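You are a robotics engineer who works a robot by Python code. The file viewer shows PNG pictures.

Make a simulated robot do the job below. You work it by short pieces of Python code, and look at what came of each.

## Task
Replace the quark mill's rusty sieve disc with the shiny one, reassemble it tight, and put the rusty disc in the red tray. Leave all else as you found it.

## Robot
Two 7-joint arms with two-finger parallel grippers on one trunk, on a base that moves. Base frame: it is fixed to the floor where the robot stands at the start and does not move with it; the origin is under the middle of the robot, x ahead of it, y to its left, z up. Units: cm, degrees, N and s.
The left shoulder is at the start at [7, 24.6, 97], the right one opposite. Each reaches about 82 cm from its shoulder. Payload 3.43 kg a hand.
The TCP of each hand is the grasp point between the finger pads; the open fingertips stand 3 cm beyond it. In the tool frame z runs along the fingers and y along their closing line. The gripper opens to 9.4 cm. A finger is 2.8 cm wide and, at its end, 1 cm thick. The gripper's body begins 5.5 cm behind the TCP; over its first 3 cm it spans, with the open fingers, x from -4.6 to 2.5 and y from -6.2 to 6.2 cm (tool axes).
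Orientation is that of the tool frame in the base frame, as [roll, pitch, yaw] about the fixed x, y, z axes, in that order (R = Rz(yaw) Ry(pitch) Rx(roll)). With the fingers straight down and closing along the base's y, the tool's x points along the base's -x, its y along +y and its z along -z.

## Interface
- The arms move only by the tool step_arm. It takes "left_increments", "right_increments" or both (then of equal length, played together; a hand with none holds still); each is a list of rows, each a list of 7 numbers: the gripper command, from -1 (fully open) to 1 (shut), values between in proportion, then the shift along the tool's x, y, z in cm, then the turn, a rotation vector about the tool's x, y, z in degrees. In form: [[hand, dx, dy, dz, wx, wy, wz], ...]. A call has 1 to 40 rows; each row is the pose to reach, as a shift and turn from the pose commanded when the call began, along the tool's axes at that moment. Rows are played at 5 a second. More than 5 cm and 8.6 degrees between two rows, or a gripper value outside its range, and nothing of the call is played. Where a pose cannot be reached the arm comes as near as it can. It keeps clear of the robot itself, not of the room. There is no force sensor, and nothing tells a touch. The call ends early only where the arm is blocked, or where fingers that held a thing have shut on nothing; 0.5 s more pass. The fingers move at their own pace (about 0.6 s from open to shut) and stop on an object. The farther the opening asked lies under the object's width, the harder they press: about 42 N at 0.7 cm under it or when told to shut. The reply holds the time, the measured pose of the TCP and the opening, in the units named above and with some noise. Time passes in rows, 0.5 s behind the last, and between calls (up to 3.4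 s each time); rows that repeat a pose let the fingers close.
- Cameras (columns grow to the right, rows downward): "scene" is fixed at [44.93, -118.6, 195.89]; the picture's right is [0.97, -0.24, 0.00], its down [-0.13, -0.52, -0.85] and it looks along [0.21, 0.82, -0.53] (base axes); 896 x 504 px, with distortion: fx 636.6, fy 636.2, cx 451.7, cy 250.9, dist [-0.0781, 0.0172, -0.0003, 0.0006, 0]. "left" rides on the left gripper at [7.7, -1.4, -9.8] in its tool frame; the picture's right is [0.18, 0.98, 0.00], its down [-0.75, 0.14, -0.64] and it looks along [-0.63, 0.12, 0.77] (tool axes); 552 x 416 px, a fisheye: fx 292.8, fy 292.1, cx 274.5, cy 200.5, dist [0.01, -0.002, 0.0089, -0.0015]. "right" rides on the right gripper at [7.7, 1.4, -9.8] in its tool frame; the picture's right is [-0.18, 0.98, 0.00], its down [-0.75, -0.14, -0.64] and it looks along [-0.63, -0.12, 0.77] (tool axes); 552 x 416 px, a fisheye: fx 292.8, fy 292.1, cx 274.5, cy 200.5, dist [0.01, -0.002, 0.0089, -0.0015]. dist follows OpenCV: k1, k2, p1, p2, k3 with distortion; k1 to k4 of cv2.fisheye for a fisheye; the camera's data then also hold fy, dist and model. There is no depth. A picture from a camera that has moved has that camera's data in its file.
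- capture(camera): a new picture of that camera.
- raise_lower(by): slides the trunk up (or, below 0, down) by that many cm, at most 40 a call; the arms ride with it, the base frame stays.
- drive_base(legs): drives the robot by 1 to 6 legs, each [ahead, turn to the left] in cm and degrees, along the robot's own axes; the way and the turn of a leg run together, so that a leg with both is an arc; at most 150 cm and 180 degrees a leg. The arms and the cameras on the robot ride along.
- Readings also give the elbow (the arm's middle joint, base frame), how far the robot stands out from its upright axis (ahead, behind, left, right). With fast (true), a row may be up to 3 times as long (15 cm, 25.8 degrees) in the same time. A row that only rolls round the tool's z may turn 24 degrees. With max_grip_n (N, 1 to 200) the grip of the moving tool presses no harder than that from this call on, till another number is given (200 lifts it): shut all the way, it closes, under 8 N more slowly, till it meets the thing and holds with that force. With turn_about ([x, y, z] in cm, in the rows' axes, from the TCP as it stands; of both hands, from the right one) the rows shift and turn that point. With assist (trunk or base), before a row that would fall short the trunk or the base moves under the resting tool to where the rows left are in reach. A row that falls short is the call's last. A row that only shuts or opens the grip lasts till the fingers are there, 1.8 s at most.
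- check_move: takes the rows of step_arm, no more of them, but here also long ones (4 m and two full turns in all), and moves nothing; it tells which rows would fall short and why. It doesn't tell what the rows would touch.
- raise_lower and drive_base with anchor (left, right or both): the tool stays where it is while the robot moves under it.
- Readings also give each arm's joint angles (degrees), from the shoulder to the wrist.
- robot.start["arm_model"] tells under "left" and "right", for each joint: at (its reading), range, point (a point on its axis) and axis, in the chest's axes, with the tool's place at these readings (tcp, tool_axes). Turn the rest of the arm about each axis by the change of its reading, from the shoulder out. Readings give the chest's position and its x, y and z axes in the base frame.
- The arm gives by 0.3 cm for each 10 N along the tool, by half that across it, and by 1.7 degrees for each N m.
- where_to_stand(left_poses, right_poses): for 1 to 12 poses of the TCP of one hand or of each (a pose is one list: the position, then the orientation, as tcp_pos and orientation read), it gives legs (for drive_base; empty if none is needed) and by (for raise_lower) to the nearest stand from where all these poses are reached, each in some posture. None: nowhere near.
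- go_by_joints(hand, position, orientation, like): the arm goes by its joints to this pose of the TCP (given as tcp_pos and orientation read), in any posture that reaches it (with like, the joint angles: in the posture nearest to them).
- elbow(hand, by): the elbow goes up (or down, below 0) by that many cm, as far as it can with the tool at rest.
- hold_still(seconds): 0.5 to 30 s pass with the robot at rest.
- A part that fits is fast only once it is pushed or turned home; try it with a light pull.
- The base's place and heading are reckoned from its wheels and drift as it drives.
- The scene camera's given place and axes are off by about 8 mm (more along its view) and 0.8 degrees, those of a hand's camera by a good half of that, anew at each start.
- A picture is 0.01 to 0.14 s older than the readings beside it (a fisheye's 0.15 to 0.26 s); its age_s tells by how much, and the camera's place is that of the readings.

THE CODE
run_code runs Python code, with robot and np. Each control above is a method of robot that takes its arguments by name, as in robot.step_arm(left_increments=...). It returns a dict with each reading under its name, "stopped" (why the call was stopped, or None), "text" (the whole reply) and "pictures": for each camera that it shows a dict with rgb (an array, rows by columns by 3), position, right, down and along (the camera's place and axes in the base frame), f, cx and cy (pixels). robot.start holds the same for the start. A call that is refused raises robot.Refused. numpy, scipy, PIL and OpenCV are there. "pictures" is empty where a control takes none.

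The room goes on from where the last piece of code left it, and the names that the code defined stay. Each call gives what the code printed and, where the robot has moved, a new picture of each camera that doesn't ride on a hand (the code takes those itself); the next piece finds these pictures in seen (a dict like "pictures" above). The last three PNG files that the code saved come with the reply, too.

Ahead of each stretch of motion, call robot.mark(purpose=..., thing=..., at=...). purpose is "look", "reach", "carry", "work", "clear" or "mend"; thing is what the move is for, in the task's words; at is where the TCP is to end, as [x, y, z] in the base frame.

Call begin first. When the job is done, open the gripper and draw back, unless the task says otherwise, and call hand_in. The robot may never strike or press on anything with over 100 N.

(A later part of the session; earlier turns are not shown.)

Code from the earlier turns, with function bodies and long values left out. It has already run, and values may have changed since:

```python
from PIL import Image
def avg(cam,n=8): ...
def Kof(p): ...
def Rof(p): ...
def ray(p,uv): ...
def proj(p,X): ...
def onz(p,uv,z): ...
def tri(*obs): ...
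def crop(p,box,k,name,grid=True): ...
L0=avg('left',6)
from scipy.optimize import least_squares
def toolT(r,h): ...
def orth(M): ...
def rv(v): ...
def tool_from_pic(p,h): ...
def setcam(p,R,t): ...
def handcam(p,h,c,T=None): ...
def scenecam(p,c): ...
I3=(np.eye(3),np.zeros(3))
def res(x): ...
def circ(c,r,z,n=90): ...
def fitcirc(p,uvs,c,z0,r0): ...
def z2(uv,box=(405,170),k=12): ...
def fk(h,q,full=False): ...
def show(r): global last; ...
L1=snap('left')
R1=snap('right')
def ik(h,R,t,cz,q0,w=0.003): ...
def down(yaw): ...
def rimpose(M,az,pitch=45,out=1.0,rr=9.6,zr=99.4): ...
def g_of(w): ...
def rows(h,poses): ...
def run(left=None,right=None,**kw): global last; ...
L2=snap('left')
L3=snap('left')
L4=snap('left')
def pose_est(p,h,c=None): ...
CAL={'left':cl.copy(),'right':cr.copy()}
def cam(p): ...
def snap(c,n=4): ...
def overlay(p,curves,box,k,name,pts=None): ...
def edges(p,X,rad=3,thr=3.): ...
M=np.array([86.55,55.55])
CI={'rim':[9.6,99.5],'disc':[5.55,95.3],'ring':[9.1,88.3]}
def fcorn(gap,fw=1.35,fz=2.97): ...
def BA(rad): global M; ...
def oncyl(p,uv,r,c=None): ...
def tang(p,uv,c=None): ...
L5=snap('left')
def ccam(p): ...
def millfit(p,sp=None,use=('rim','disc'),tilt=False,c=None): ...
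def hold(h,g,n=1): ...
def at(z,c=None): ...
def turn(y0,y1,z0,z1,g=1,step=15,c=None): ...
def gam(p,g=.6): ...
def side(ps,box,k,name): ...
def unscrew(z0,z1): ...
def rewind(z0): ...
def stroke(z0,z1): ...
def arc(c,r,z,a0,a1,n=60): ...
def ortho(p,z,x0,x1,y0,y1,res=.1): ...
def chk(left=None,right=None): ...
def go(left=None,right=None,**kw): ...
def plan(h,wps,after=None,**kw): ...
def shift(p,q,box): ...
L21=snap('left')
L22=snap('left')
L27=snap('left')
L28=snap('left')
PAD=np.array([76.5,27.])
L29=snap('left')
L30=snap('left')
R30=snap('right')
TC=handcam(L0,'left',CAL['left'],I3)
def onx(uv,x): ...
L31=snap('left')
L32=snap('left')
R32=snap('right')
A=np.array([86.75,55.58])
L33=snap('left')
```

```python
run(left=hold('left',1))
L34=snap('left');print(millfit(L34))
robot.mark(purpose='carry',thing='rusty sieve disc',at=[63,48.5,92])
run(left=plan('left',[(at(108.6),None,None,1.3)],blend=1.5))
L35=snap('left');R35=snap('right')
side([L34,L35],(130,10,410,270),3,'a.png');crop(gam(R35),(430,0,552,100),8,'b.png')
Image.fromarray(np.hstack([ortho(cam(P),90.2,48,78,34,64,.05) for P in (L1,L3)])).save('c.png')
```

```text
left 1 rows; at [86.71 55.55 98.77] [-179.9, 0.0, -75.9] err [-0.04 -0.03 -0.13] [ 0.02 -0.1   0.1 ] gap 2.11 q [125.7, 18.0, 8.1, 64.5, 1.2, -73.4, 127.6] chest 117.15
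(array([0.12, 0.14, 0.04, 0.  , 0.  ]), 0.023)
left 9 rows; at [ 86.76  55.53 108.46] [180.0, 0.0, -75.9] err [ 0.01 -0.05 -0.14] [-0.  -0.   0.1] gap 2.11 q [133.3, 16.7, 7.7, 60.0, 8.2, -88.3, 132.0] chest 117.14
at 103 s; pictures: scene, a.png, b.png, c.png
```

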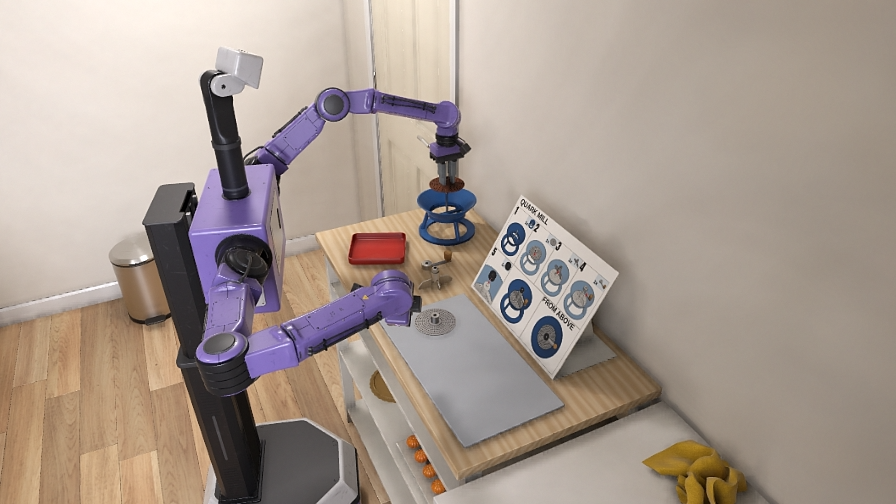

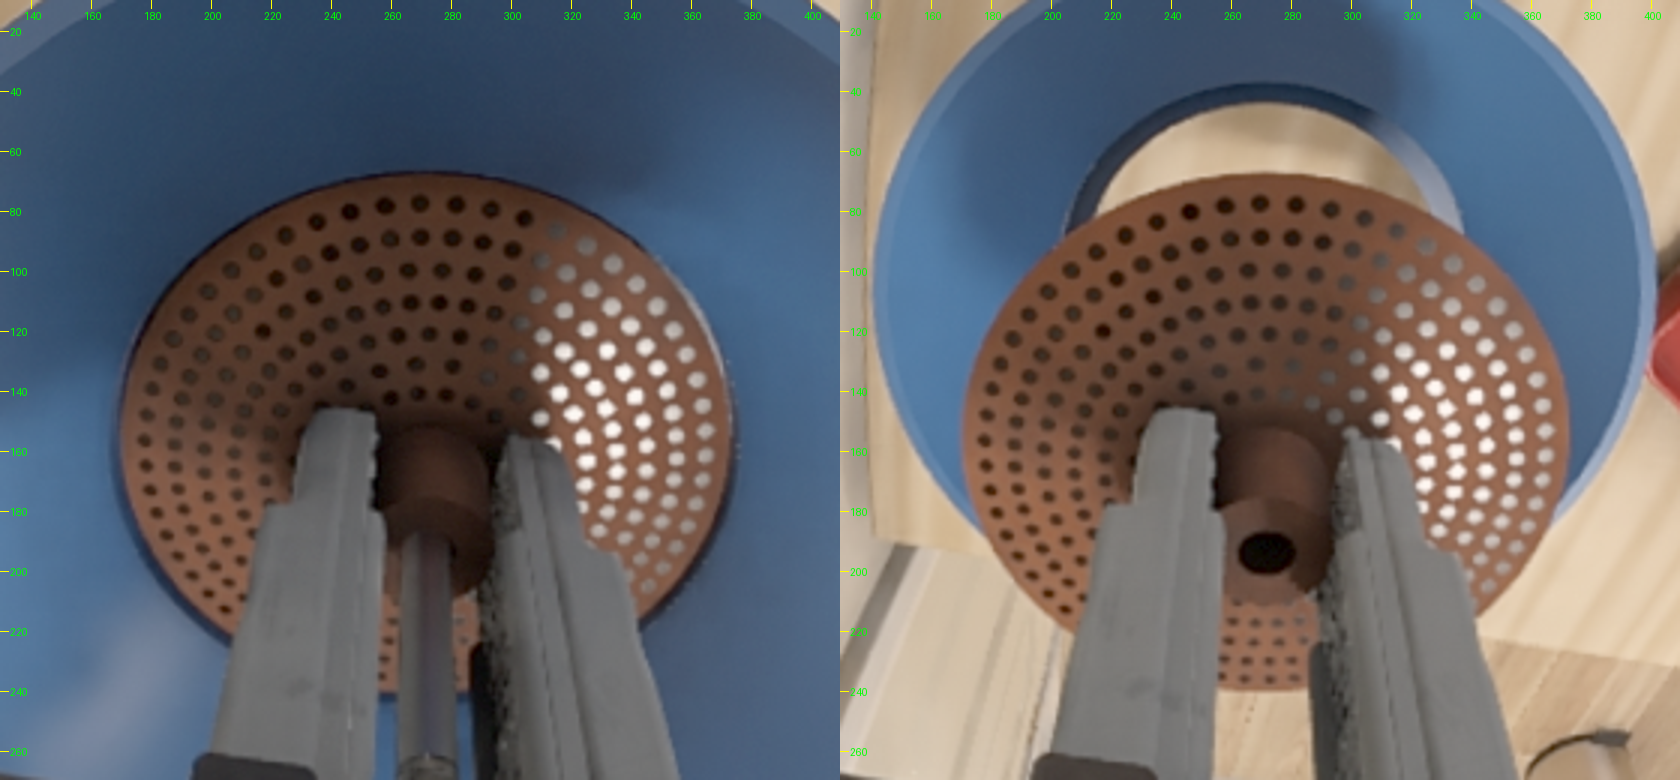

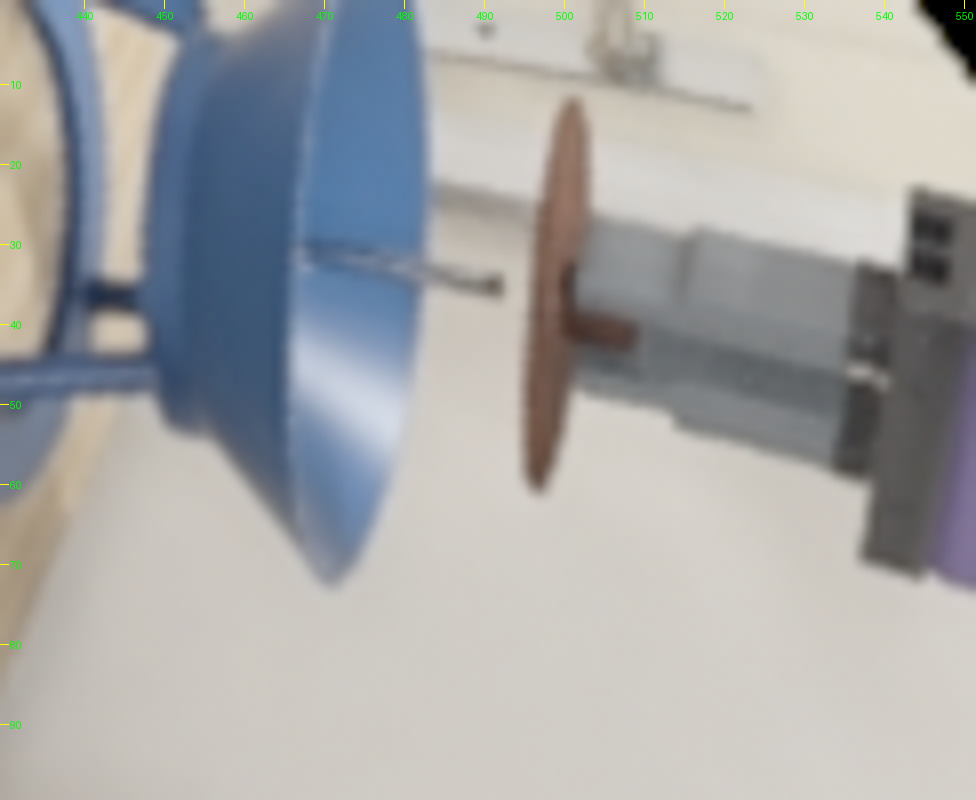

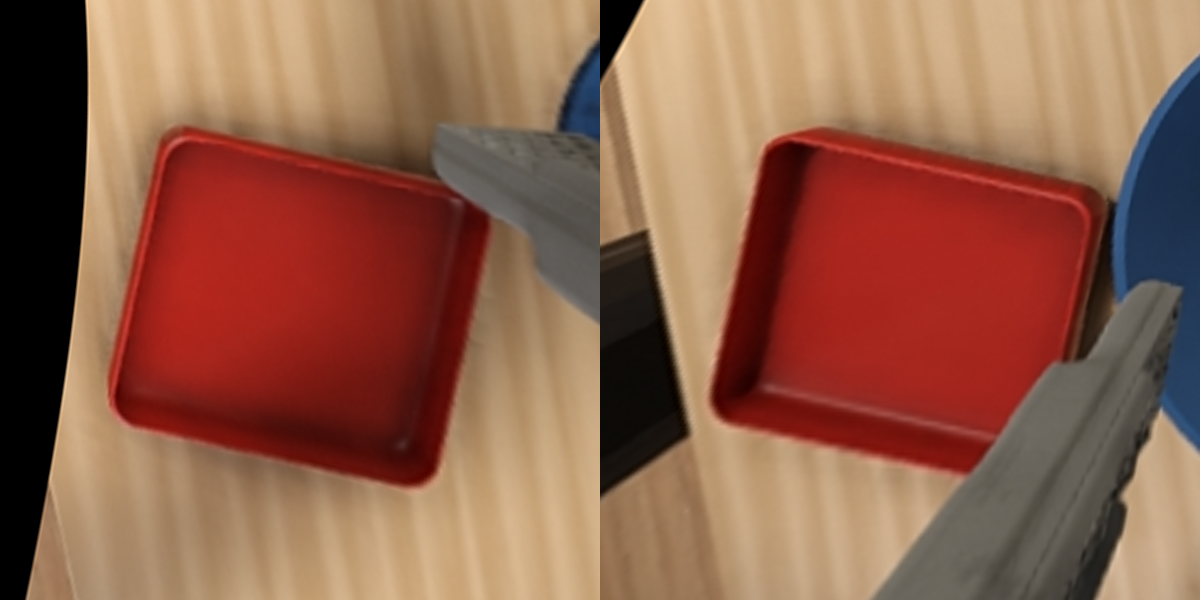

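```python
TRY=np.array([63.05,48.6])
go(plan('left',[([71,51,107.5],down(265)),(at(97,TRY),down(250)),(at(92.8,TRY),None,None,2),(at(91.8,TRY),None,None,.6)]))
L36=snap('left')
robot.mark(purpose='clear',thing='rusty sieve disc',at=[63,48.6,97])
run(left=hold('left',g_of(4)))
L37=snap('left');R37=snap('right')
side([L36,L37],(100,0,450,290),3,'a.png');print(shift(L35,L36,(230,60,310,120)),shift(L36,L37,(230,60,310,120)))
DS=np.array([72.32,9.69])
Es=[(cam(R37),edges(cam(R37),arc(DS,5.5,88.7,0,260),3)),(cam(R1),edges(cam(R1),arc(DS,5.5,88.7,120,340),3))]
f=least_squares(lambda x:np.concatenate([np.linalg.norm(onz(p,e,x[2])[:,:2]-x[:2],axis=1)-x[3] for p,e in Es]),[*DS,88.7,5.5],loss='cauchy',f_scale=.05);print(f.x,np.median(abs(f.fun)))
```

```text
left 15 rows; at [63.09 48.53 92.23] [-179.9, 0.2, -110.2] err [ 0.04 -0.07  0.43] [ 0.15 -0.16 -0.2 ] gap 2.11 q [150.9, 19.0, 3.8, 128.9, -33.8, -32.6, 114.6] chest 117.01
left 1 rows; at [62.95 48.57 91.8 ] [-179.9, 0.2, -110.2] err [-0.1  -0.03 -0.  ] [ 0.15 -0.16 -0.2 ] gap 4.0 q [150.4, 18.6, 3.7, 129.0, -34.2, -31.8, 114.7] chest 117.04
[-18.35 -15.94] [-0.74  2.27]
[72.47  9.76 88.54  5.63] 0.02204618085755694
at 108 s; pictures: scene
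```

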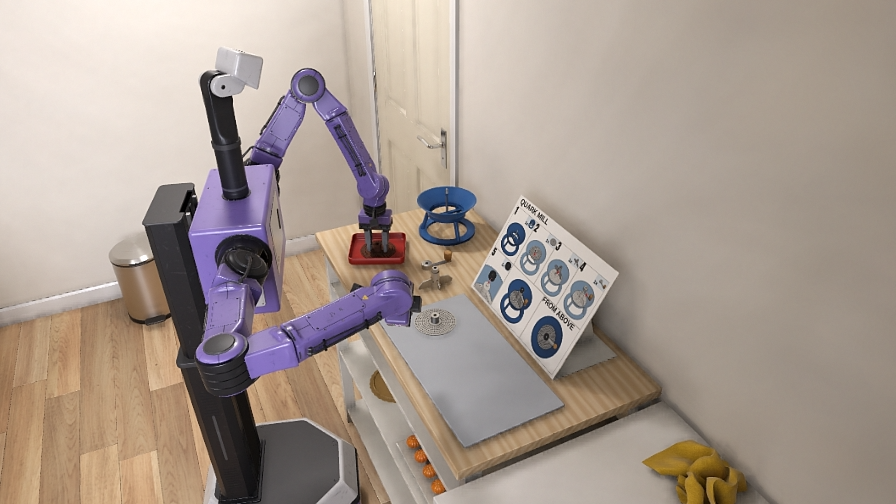

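```python
crop(L37,(0,0,552,416),2,'c.png')
robot.mark(purpose='reach',thing='shiny sieve disc',at=[72.35,9.7,92])
DS=np.array([72.38,9.72])
go(plan('left',[(at(98,TRY),None,None,2.5),([70,19,100],down(215)),(at(97.5,DS),down(205)),(at(95.5,DS),None,None,2)]))
L38=snap('left');R38=snap('right')
crop(L38,(130,0,430,290),4,'a.png');crop(R38,(200,0,552,220),3,'b.png')
```

```text
left 17 rows; at [72.24  9.85 95.52] [179.8, 0.2, -155.0] err [-0.14  0.13  0.02] [ 0.27 -0.1   0.  ] gap 4.0 q [113.6, -17.7, 49.4, 59.7, -20.3, -78.5, 109.4] chest 117.02
at 111 s; pictures: scene, c.png, a.png, b.png
```

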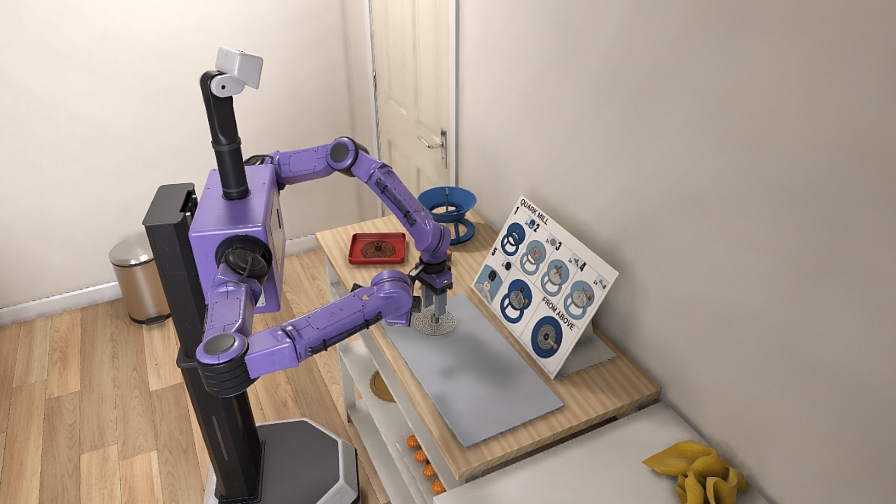

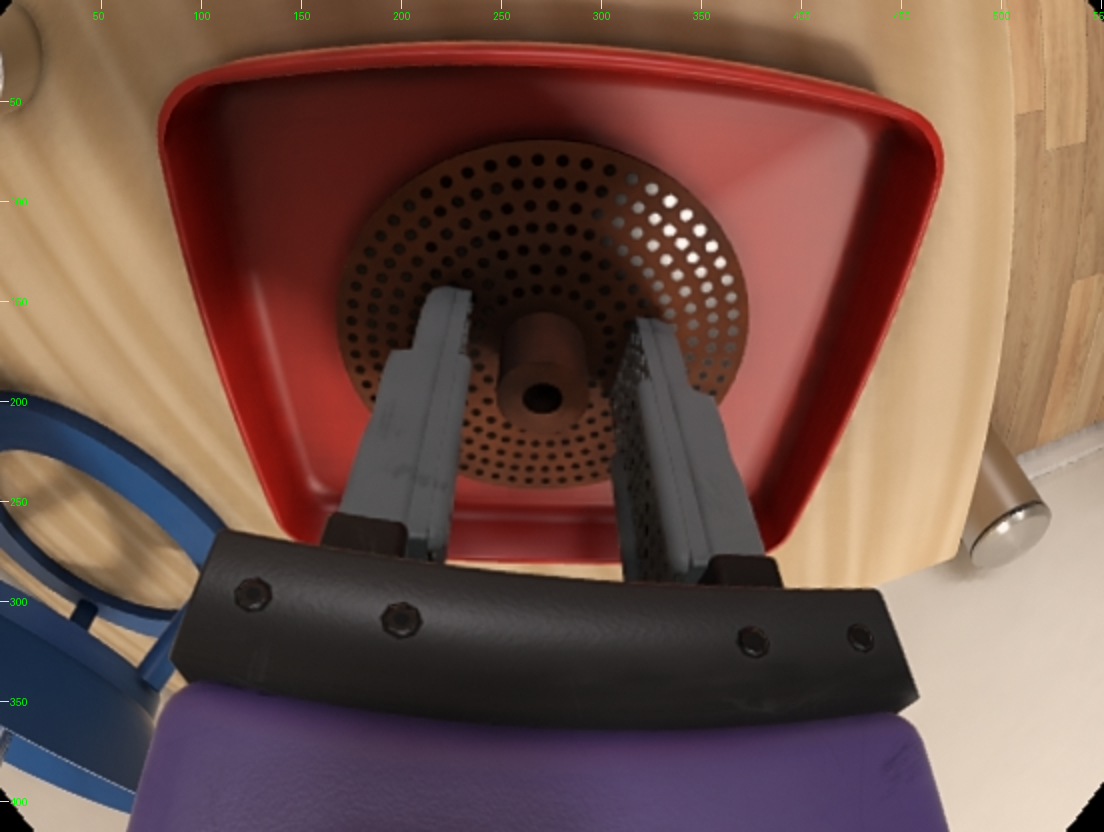

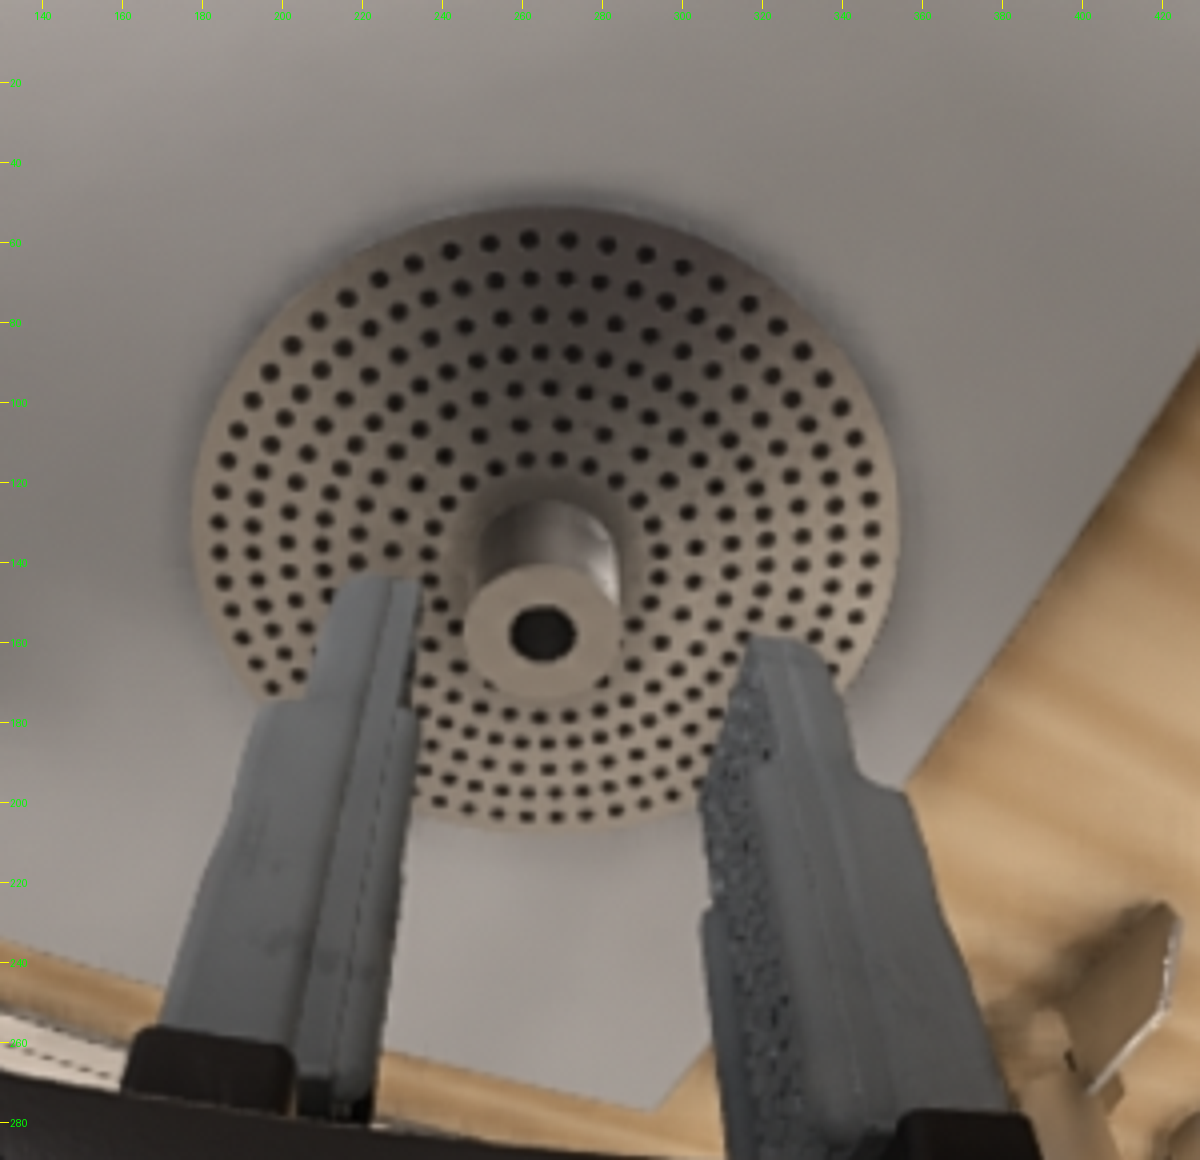

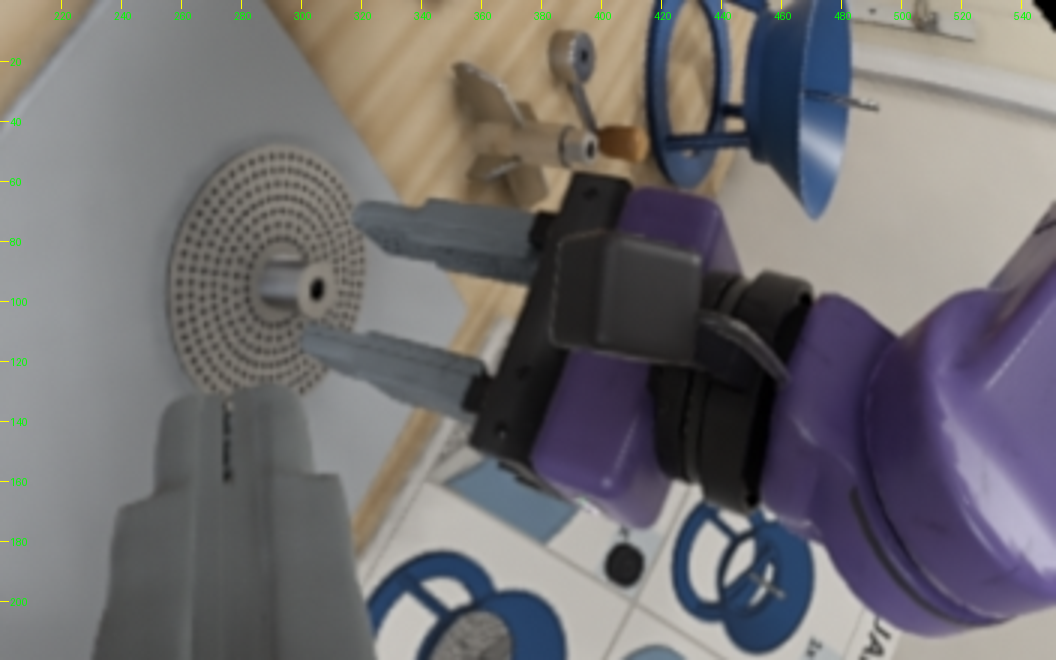

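```python
from scipy import ndimage as ni
def dots(p,c,cen,z):
    g=p['rgb'].astype(float).mean(2);bg=ni.grey_closing(ni.gaussian_filter(g,.5),size=(9,9));d=(bg-g)/(bg+5)
    lab,n=ni.label(d>.28);out=[]
    for i,s in enumerate(ni.find_objects(lab)):
        m=lab[s]==i+1
        if 5<=m.sum()<=40 and max(m.shape)<=8 and m.mean()>.55:
            mm=ni.binary_dilation(lab==i+1);cy,cx=ni.center_of_mass(np.where(mm,np.clip(d-.08,0,None),0));out.append((cx,cy))
    out=np.array(out);r=np.linalg.norm(onz(c,out,z)[:,:2]-cen,axis=1);return out[(r>1.4)&(r<5.45)]
c=ccam(L38);h0=onz(c,(265,157.7),90.75);print(h0)
e=edges(c,circ(h0[:2],5.52,88.6,150),3)
f=least_squares(lambda x:np.linalg.norm(onz(c,e,x[2])[:,:2]-x[:2],axis=1)-5.52,[*h0[:2],88.6],loss='cauchy',f_scale=.04);print(f.x,np.median(abs(f.fun)));x38=f.x
D=dots(L38,c,x38[:2],x38[2]);r=np.sort(np.linalg.norm(onz(c,D,x38[2])[:,:2]-x38[:2],axis=1))
gs=np.split(r,np.where(np.diff(r)>.15)[0]+1);print([(len(g),round(np.median(g),3),round(g.std(),3)) for g in gs])
RR=np.array([np.median(g) for g in gs if len(g)>6])
def discfit(p,c,x0,tilt=False,Rref=np.eye(3)):
    D=dots(p,c,np.array(x0[:2]),x0[2])
    def res(x):
        R=rv([x[3],x[4],0]) if tilt else np.eye(3);q=setcam(c,R.T@Rof(c),R.T@(c['position']-x[:3]))
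        r=np.linalg.norm(onz(q,D,0)[:,:2],axis=1);d=r[:,None]-RR;return np.r_[d[np.arange(len(r)),abs(d).argmin(1)],x[3:]*1e-3]
    f=least_squares(res,[*x0,0,0],loss='cauchy',f_scale=.03);return f.x,len(D),round(float(np.median(abs(f.fun))),4)
print(discfit(L38,c,x38),discfit(L38,c,x38,True))
print('rusty in hand',discfit(L35,TC,[-.1,0,3.25]),discfit(L35,TC,[-.1,0,3.25],True))
print('rusty in mill',discfit(L3,cam(L3),[*M,95.55]),discfit(L4,cam(L4),[*M,95.55]),M)
```

```text
[72.68  9.47 90.75]
[72.6   9.44 88.48] 0.033812792404628755
[(19, np.float64(1.796), np.float64(0.114)), (52, np.float64(2.786), np.float64(0.309)), (43, np.float64(3.496), np.float64(0.138)), (40, np.float64(4.041), np.float64(0.136)), (50, np.float64(4.601), np.float64(0.134)), (50, np.float64(5.163), np.float64(0.133))]
(array([72.72,  9.49, 88.61,  0.  ,  0.  ]), 254, 0.0109) (array([72.71,  9.49, 88.64, -0.43,  0.15]), 254, 0.0089)
rusty in hand (array([-0.38,  0.04,  3.89,  0.  ,  0.  ]), 128, 0.0079) (array([-0.31,  0.06,  3.49, -4.36, -2.11]), 128, 0.0211)
rusty in mill (array([86.64, 55.34, 94.72,  0.  ,  0.  ]), 164, 0.0092) (array([86.45, 55.45, 94.76,  0.  ,  0.  ]), 175, 0.0084) [86.62 55.55]
at 111 s; pictures: none, as the robot has not moved
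```

```python
x38=np.array([72.72,9.49,88.61]);r=np.sort(np.linalg.norm(onz(c,D,x38[2])[:,:2]-x38[:2],axis=1))
gs=np.split(r,np.where(np.diff(r)>.15)[0]+1);print([(len(g),float(round(np.median(g),3)),float(round(g.std(),3))) for g in gs])
RR=np.array([np.median(g) for g in gs if len(g)>6])
Ds=[(cam(P),dots(P,cam(P),M,95.5)) for P in (L2,L3,L4,L5)]
def res(x):
    o=[]
    for q,D_ in Ds:
        r=np.linalg.norm(onz(q,D_,x[2])[:,:2]-x[:2],axis=1);d=r[:,None]-RR*x[3];o.append(d[np.arange(len(r)),abs(d).argmin(1)])
    return np.concatenate(o)
for s in (.96,.98,1):
    f=least_squares(res,[*M,95.45,s],loss='cauchy',f_scale=.03);print(f.x.round(3).tolist(),f.cost,np.median(abs(f.fun)))
```

```text
[(19, 1.816, 0.021), (20, 2.377, 0.022), (32, 2.929, 0.008), (43, 3.487, 0.009), (40, 4.046, 0.009), (50, 4.603, 0.011), (50, 5.157, 0.012)]
[86.606, 55.561, 95.322, 0.976] 0.0878230522222675 0.011184170909539493
[86.606, 55.561, 95.322, 0.976] 0.08782305222229783 0.011184169297884461
[86.606, 55.561, 95.322, 0.976] 0.08782305222472472 0.011184224641001217
at 111 s; pictures: none, as the robot has not moved
```

```python
RR=RR*.976
x38,_,e=discfit(L38,c,[72.55,9.4,89.0]);print(x38,e,discfit(L38,c,x38[:3],True))
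print('rusty in hand',discfit(L35,TC,[-.2,0,3.55]),discfit(L35,TC,[-.2,0,3.55],True),discfit(L33,ccam(L33),[86.75,55.7,95.2]))
xr=discfit(L35,TC,[-.2,0,3.55],True)[0];print(onx((271.3,193.7),xr[0]))
print(tang(c,(265,157.7),x38[:2]))
```

```text
[72.54  9.38 89.    0.    0.  ] 0.0054 (array([72.53,  9.38, 89.03, -0.42,  0.18]), 254, 0.003)
rusty in hand (array([-0.17,  0.  ,  3.56,  0.  ,  0.  ]), 127, 0.004) (array([-0.17,  0.  ,  3.58,  0.31, -0.14]), 127, 0.0033) (array([86.74, 55.74, 95.11,  0.  ,  0.  ]), 125, 0.0054)
[-0.17 -0.    1.55]
[ 0.   91.02]
at 111 s; pictures: none, as the robot has not moved
```

```python
DS=np.array([72.54,9.38])
run(left=plan('left',[(at(94,DS),None,g_of(3.4),1.5),(at(92.5,DS),None,None,1.2)],blend=1.5))
run(left=hold('left',1))
L39=snap('left');print(discfit(L39,TC,[0,0,3.5],True))
robot.mark(purpose='carry',thing='shiny sieve disc',at=[86.7,55.6,98.9])
go(plan('left',[(at(96,DS),None,None,2),([73,17,103],down(215)),([79,38,109.5],down(255)),(at(109.5),down(284)),(at(108.3),None,None,1.2)]))
L40=snap('left');R40=snap('right');print(discfit(L40,TC,[0,0,3.5],True),millfit(L40,use=('rim',)))
overlay(ccam(L40),[circ(M,*CI['rim'])],(110,0,430,270),4,'a.png');side([R35,R40],(450,0,552,90),8,'b.png')
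```

```text
left 4 rows; at [72.45  9.38 92.62] [179.8, 0.1, -155.2] err [-0.09 -0.    0.12] [ 0.22 -0.01 -0.2 ] gap 3.5 q [108.4, -19.1, 48.9, 56.3, -23.8, -77.2, 109.0] chest 117.03
left 1 rows; at [72.46  9.46 92.29] [179.9, 0.1, -155.2] err [-0.08  0.08 -0.21] [ 0.13 -0.05 -0.2 ] gap 2.1 q [108.4, -18.9, 48.8, 56.5, -23.9, -77.0, 108.9] chest 117.03
(array([0.09, 0.01, 3.36, 0.05, 0.27]), 208, 0.0027)
left 20 rows; at [ 86.54  55.73 108.53] [179.9, 0.1, -75.9] err [-0.21  0.15  0.23] [0.07 0.12 0.1 ] gap 2.07 q [131.6, 25.7, 22.2, 61.1, -6.9, -92.2, 140.7] chest 117.03
(array([0.1 , 0.01, 3.36, 0.12, 0.26]), 167, 0.0033) (array([ 0.29, -0.14, -0.14,  0.  ,  0.  ]), 0.009)
at 118 s; pictures: scene, a.png, b.png
```

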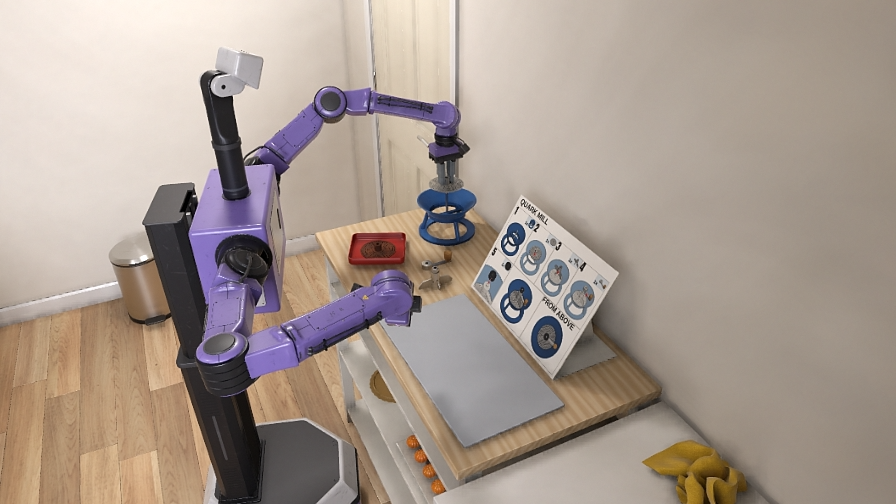

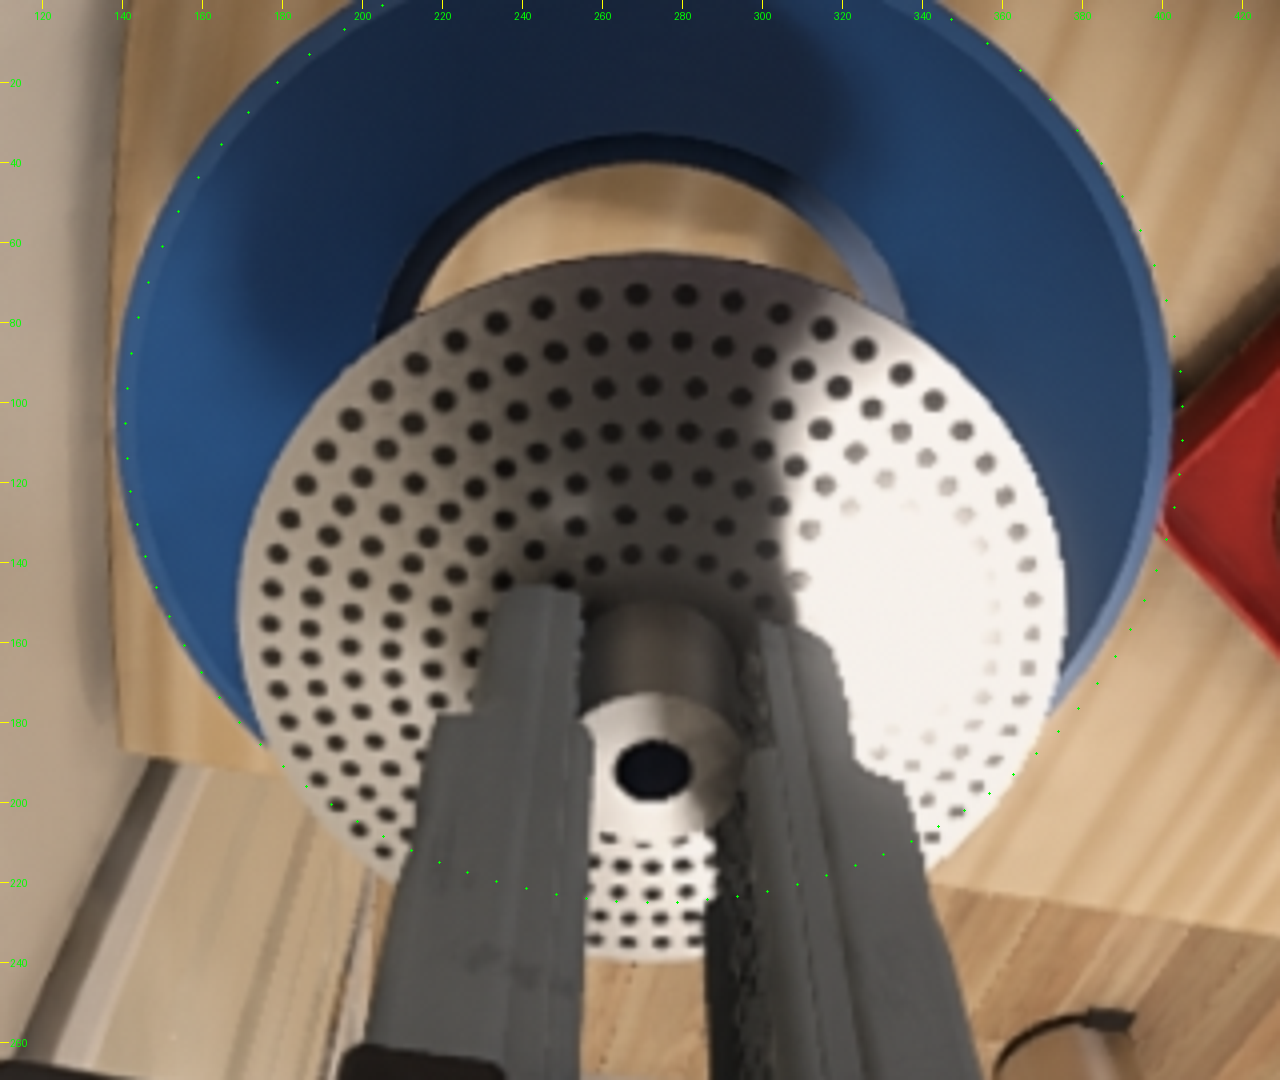

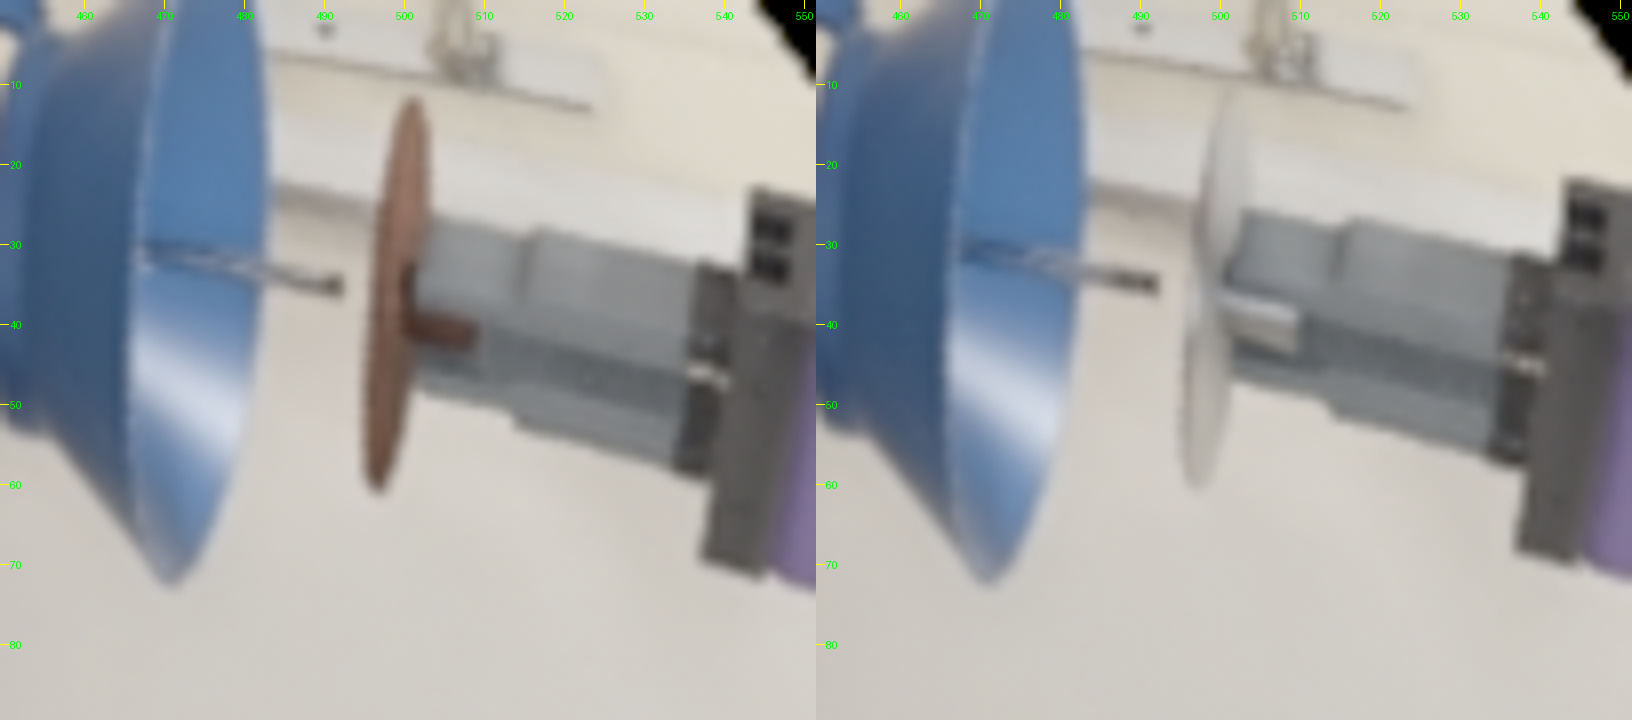

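```python
def rimfit(p,x0=None,vmax=175,tilt=False,draw=None):
    c=ccam(p);x=np.zeros(5);x[:3]=(.12,0,-.05) if x0 is None else x0;o=np.r_[M,99.43]
    def cm(x):
        R=rv([x[3],x[4],0]) if tilt else np.eye(3)
        return setcam(c,R.T@Rof(c),o+R.T@(c['position']-x[:3]-o))
    im=p['rgb'].astype(float);b=dict(p);ch=(im[...,2]-im[...,0])/(im.sum(2)+30);b=np.repeat((255*(ch>0.0))[...,None],3,2)
    for it,rad in enumerate((8,2.0,1.6)):
        q=cm(x)
        if it==0: q=dict(q);q['rgb']=b
        e=edges(q,circ(M,*CI['rim'],240),rad);e=e[e[:,1]<vmax]
        f=least_squares(lambda x:np.r_[np.linalg.norm(onz(cm(x),e,CI['rim'][1])[:,:2]-M,axis=1)-CI['rim'][0],x[3:]*1e-3],x,loss='cauchy',f_scale=.03);x=f.x
    if draw: overlay(gam(cm(x),.8),[circ(M,*CI['rim']),circ(M,.3,103.28,12)],(110,0,430,290),4,draw)
    return x[:3] if not tilt else x,cm(x),round(float(np.median(abs(f.fun))),3)
for n,P,uv in (('L4',L4,(271.2,150.2)),('L5',L5,(272.5,189.5)),('L21',L21,(271,166)),('L22',L22,(270.8,204.3)),('L27',L27,(274.2,175.5)),('L28',L28,(271.3,248.8)),('L30',L30,(268.8,137.8))):
    P.setdefault('cmd',P['T']);x,q,e=rimfit(P);print(n,x,e,'tip bias',onz(q,uv,103.28)[:2]-M)
for P in (L35,L40): x,q,e=rimfit(P);print(x,e)
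```

```text
L4 [0.01 0.   0.01] 0.001 tip bias [0.01 0.  ]
L5 [-0.03  0.02  0.04] 0.012 tip bias [ 0.04 -0.02]
L21 [ 0.13 -0.01 -0.03] 0.012 tip bias [-0.01 -0.02]
L22 [ 0.19 -0.07 -0.  ] 0.004 tip bias [ 0.02 -0.04]
L27 [ 0.04 -0.04 -0.17] 0.011 tip bias [-0.01 -0.03]
L28 [ 0.05  0.14 -0.14] 0.001 tip bias [ 0.03 -0.04]
L30 [ 0.24 -0.    0.06] 0.001 tip bias [ 0.03 -0.  ]
[0.12 0.14 0.04] 0.011
[ 0.29 -0.13 -0.14] 0.013
at 118 s; pictures: none, as the robot has not moved
```

```python
BI=np.array([.01,-.025])
def aim(p,hole):
    x,q,e=rimfit(p);R,t=p['cmd'];tip=np.r_[M+BI,103.28]+x;H=t+R@np.array(hole)
    print('mill',x,e,'tip-hole',tip-H);return (t+tip-H)
HD=[.10,.01,3.7]
g=aim(L40,HD)
run(left=[(down(284),at(107.8,g[:2]),1),(down(284),at(107.3,g[:2]),1)])
L41=snap('left');g=aim(L41,HD)
```

```text
mill [ 0.29 -0.13 -0.14] 0.013 tip-hole [ 0.16 -0.09 -1.46]
left 2 rows; at [ 86.88  55.57 107.41] [179.9, 0.1, -76.0] err [-0.03  0.08  0.11] [0.07 0.12 0.  ] gap 2.07 q [130.2, 25.3, 22.1, 60.7, -7.2, -90.8, 140.1] chest 117.03
mill [ 0.21 -0.02 -0.29] 0.01 tip-hole [-0.08  0.12 -0.61]
at 119 s; pictures: scene
```

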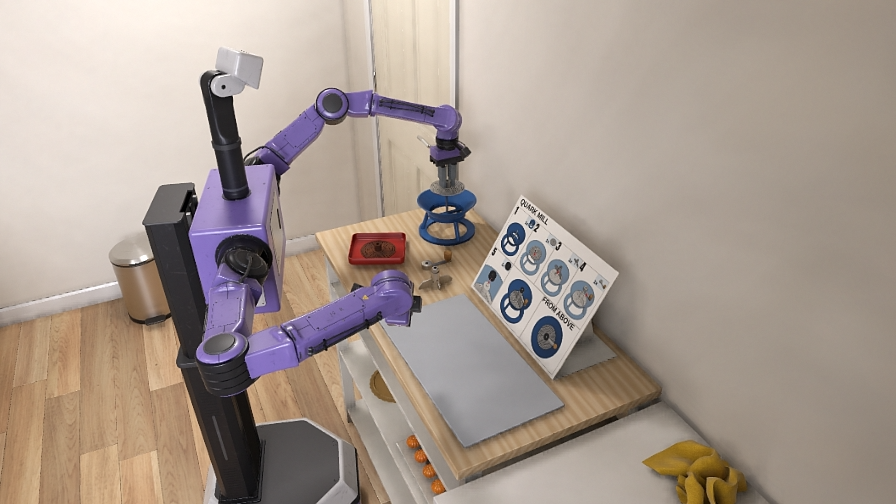

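```python
for i in range(3):
    L42=snap('left',1);g=aim(L42,HD)
print(g,tool_from_pic(L42,'left')[1],tool_from_pic(L41,'left')[1])
```

```text
mill [ 0.21 -0.02 -0.29] 0.011 tip-hole [-0.08  0.12 -0.61]
mill [ 0.21 -0.02 -0.29] 0.011 tip-hole [-0.08  0.12 -0.61]
mill [ 0.21 -0.02 -0.29] 0.011 tip-hole [-0.08  0.12 -0.61]
[ 86.83  55.61 106.69] [ 86.92  55.66 107.47] [ 86.92  55.66 107.47]
at 119 s; pictures: none, as the robot has not moved
```

```python
c_=np.array([86.83,55.61])
run(left=[(down(284),at(107.05,c_),1),(down(284),at(106.85,c_),1)])
L42=snap('left',2);g=aim(L42,HD);print(discfit(L42,TC,[.1,0,3.36],True))
```

```text
left 2 rows; at [ 86.67  55.77 106.94] [179.9, 0.1, -76.0] err [-0.16  0.16  0.09] [0.07 0.12 0.  ] gap 2.07 q [130.2, 25.6, 21.9, 61.5, -7.7, -89.7, 139.8] chest 117.03
mill [ 0.15 -0.02 -0.16] 0.012 tip-hole [-0.06 -0.01 -0.03]
(array([0.1 , 0.01, 3.36, 0.12, 0.27]), 165, 0.0032)
at 119 s; pictures: scene
```

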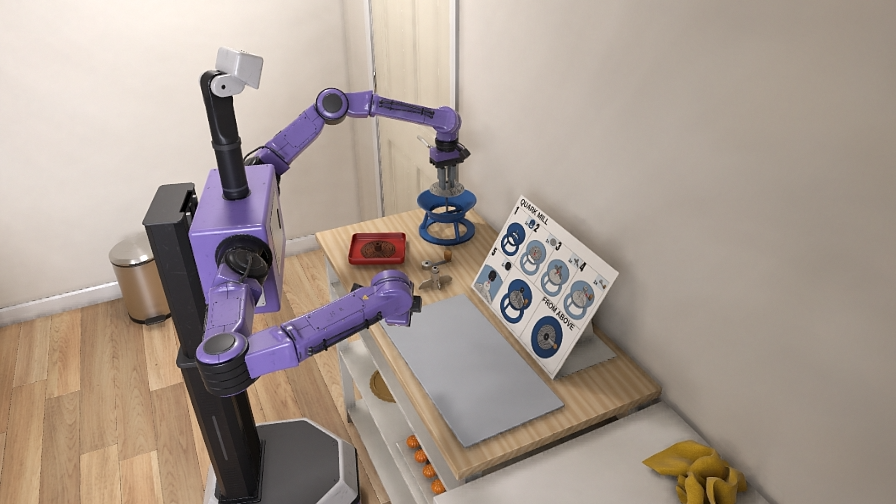

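```python
c_=np.array([86.79,55.61])
run(left=[(down(284),at(z,c_),1) for z in (106.6,106.3,106.0)])
L43=snap('left',2);g=aim(L43,HD);print(discfit(L43,TC,[.1,0,3.36],True))
```

```text
left 3 rows; at [ 86.63  55.67 105.87] [179.9, 0.1, -75.9] err [-0.16  0.06 -0.13] [0.07 0.12 0.1 ] gap 2.07 q [129.8, 25.6, 21.5, 62.5, -8.5, -88.0, 139.4] chest 117.03
mill [0.21 0.05 0.1 ] 0.012 tip-hole [0.03 0.07 1.08]
(array([0.1 , 0.01, 3.35, 0.12, 0.27]), 165, 0.0032)
at 121 s; pictures: scene
```

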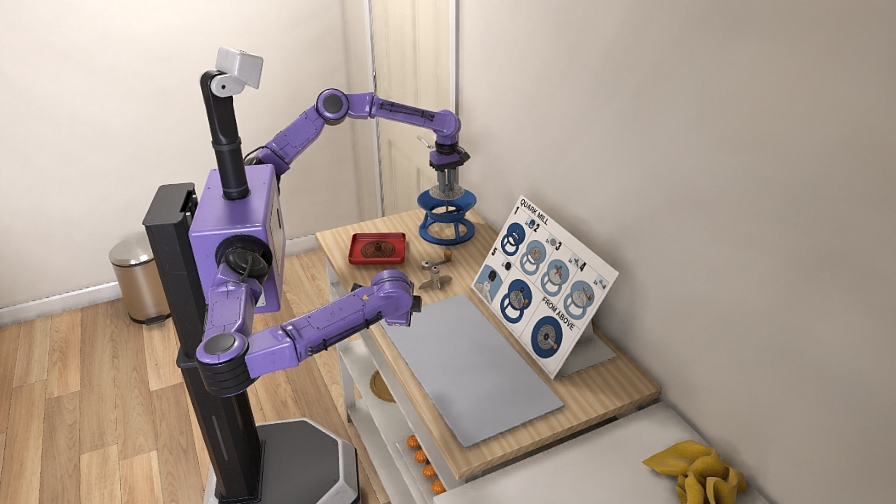

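```python
c_=np.array([86.77,55.67])
run(left=plan('left',[(at(99.6,c_),None,None,1.2),(at(98.5,c_),None,None,.5)],blend=1.5))
L44=snap('left');g=aim(L44,HD);print(discfit(L44,TC,[.1,0,3.36],True))
x,q,e=rimfit(L44,draw='a.png');print(discfit(L44,q,[*M,95.32]))
x,q,e=rimfit(L33);print('old',discfit(L33,q,[*M,95.32]))
```

```text
left 9 rows; at [86.69 55.78 98.57] [179.9, 0.0, -76.0] err [-0.08  0.11  0.07] [-0.02  0.1   0.  ] gap 2.0 q [123.1, 26.4, 21.4, 64.2, -13.7, -77.7, 136.2] chest 117.03
mill [ 0.04  0.11 -0.15] 0.002 tip-hole [-0.12  0.07  8.33]
(array([0.02, 0.01, 3.36, 0.22, 0.08]), 156, 0.0027)
(array([86.73, 55.54, 95.29,  0.  ,  0.  ]), 156, 0.004)
old (array([86.64, 55.55, 95.28,  0.  ,  0.  ]), 125, 0.0054)
at 123 s; pictures: scene, a.png
```

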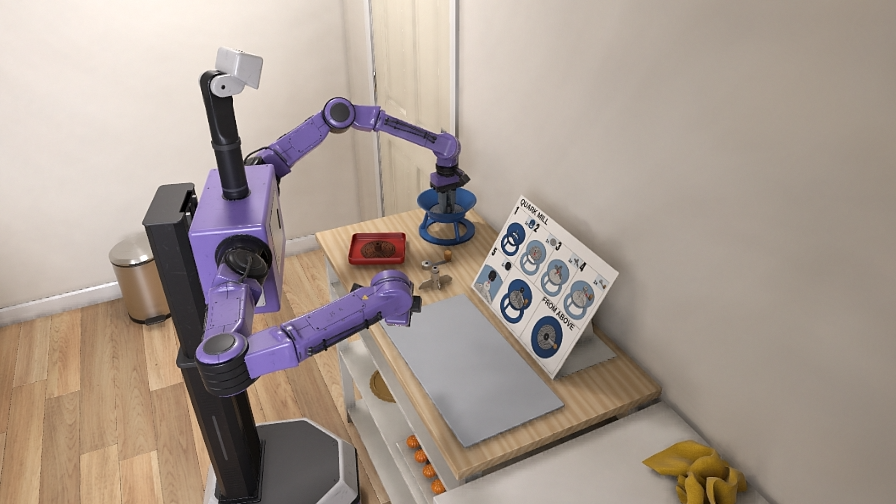

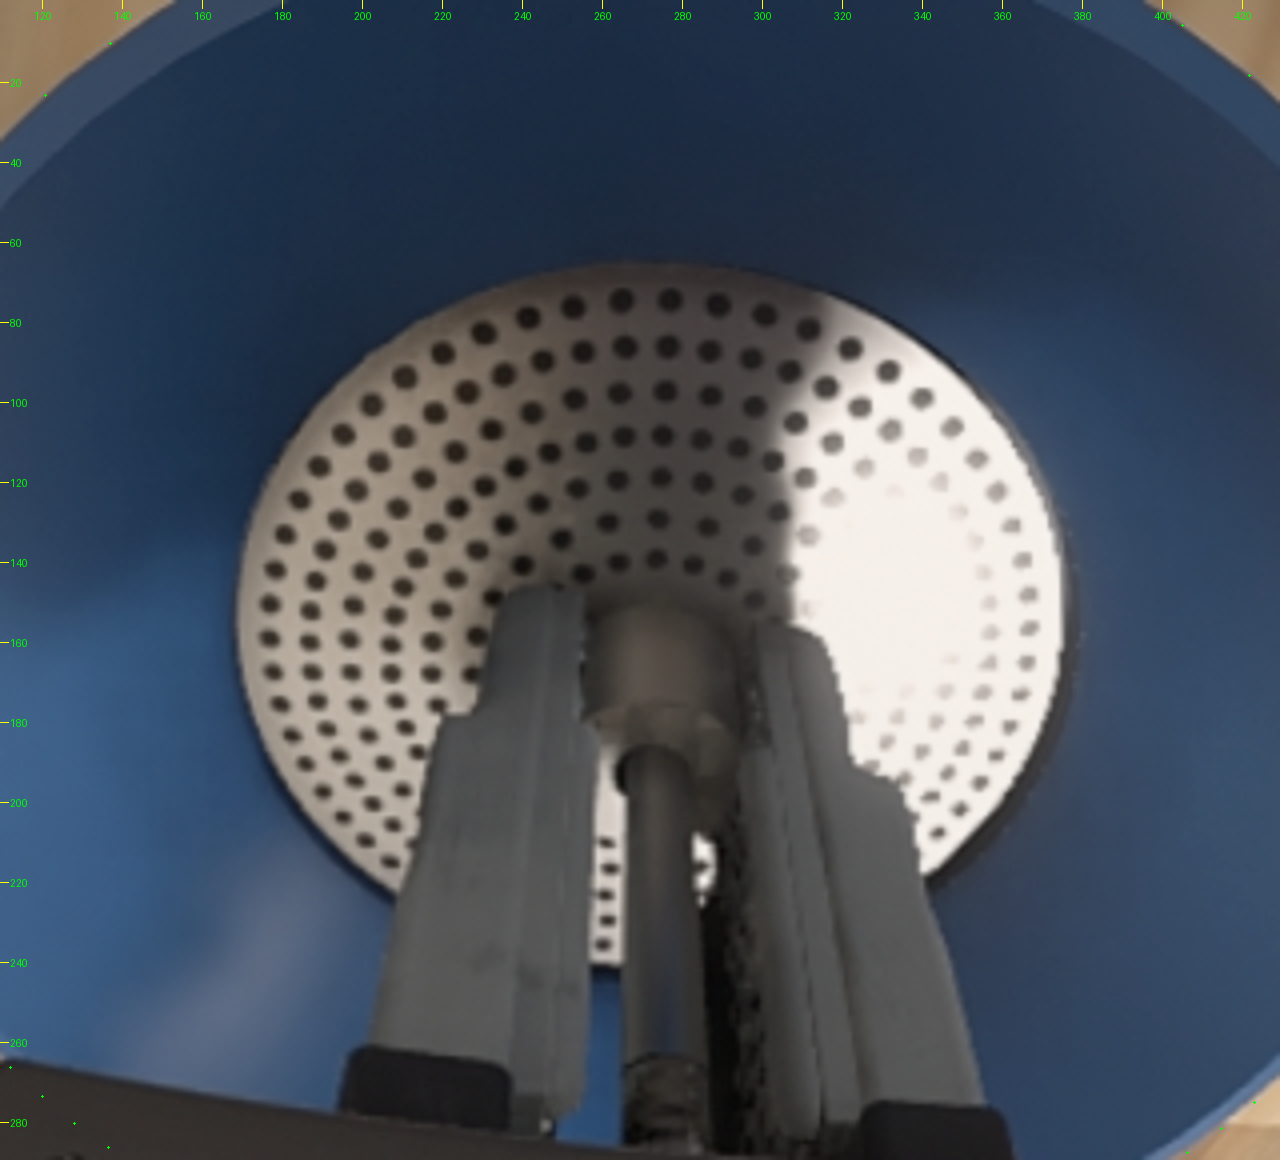

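```python
c_=np.array([86.69,55.68])
robot.mark(purpose='work',thing='shiny sieve disc',at=[86.7,55.7,98.3])
run(left=[(down(284),at(98.3,c_),1),(down(284),at(98.3,c_),g_of(3.8))])
L45=snap('left');x,q,e=rimfit(L45);print(x,discfit(L45,q,[*M,95.32],True))
robot.mark(purpose='reach',thing='quark mill paddle',at=[76.5,27,93.9])
go(plan('left',[(at(108,c_),None,None,3),([81,42,107],None),(at(100,PAD),None),(at(97.3,PAD),None,None,2)]))
L46=snap('left');R46=snap('right')
crop(L46,(170,70,370,250),6,'a.png')
```

```text
left 2 rows; at [86.56 55.75 98.34] [179.9, 0.0, -76.0] err [-0.13  0.07  0.04] [-0.02  0.1   0.  ] gap 3.75 q [123.0, 26.5, 21.3, 64.6, -13.9, -77.1, 136.1] chest 117.03
[ 0.06  0.11 -0.07] (array([86.69, 55.53, 95.3 , -0.09, -0.19]), 181, 0.0031)
left 16 rows; at [76.45 27.08 97.15] [179.9, 0.0, -76.0] err [-0.05  0.08 -0.15] [-0.02  0.1  -0.  ] gap 3.75 q [133.6, -7.4, 24.0, 84.0, 0.4, -60.3, 156.1] chest 117.04
at 128 s; pictures: scene, a.png
```

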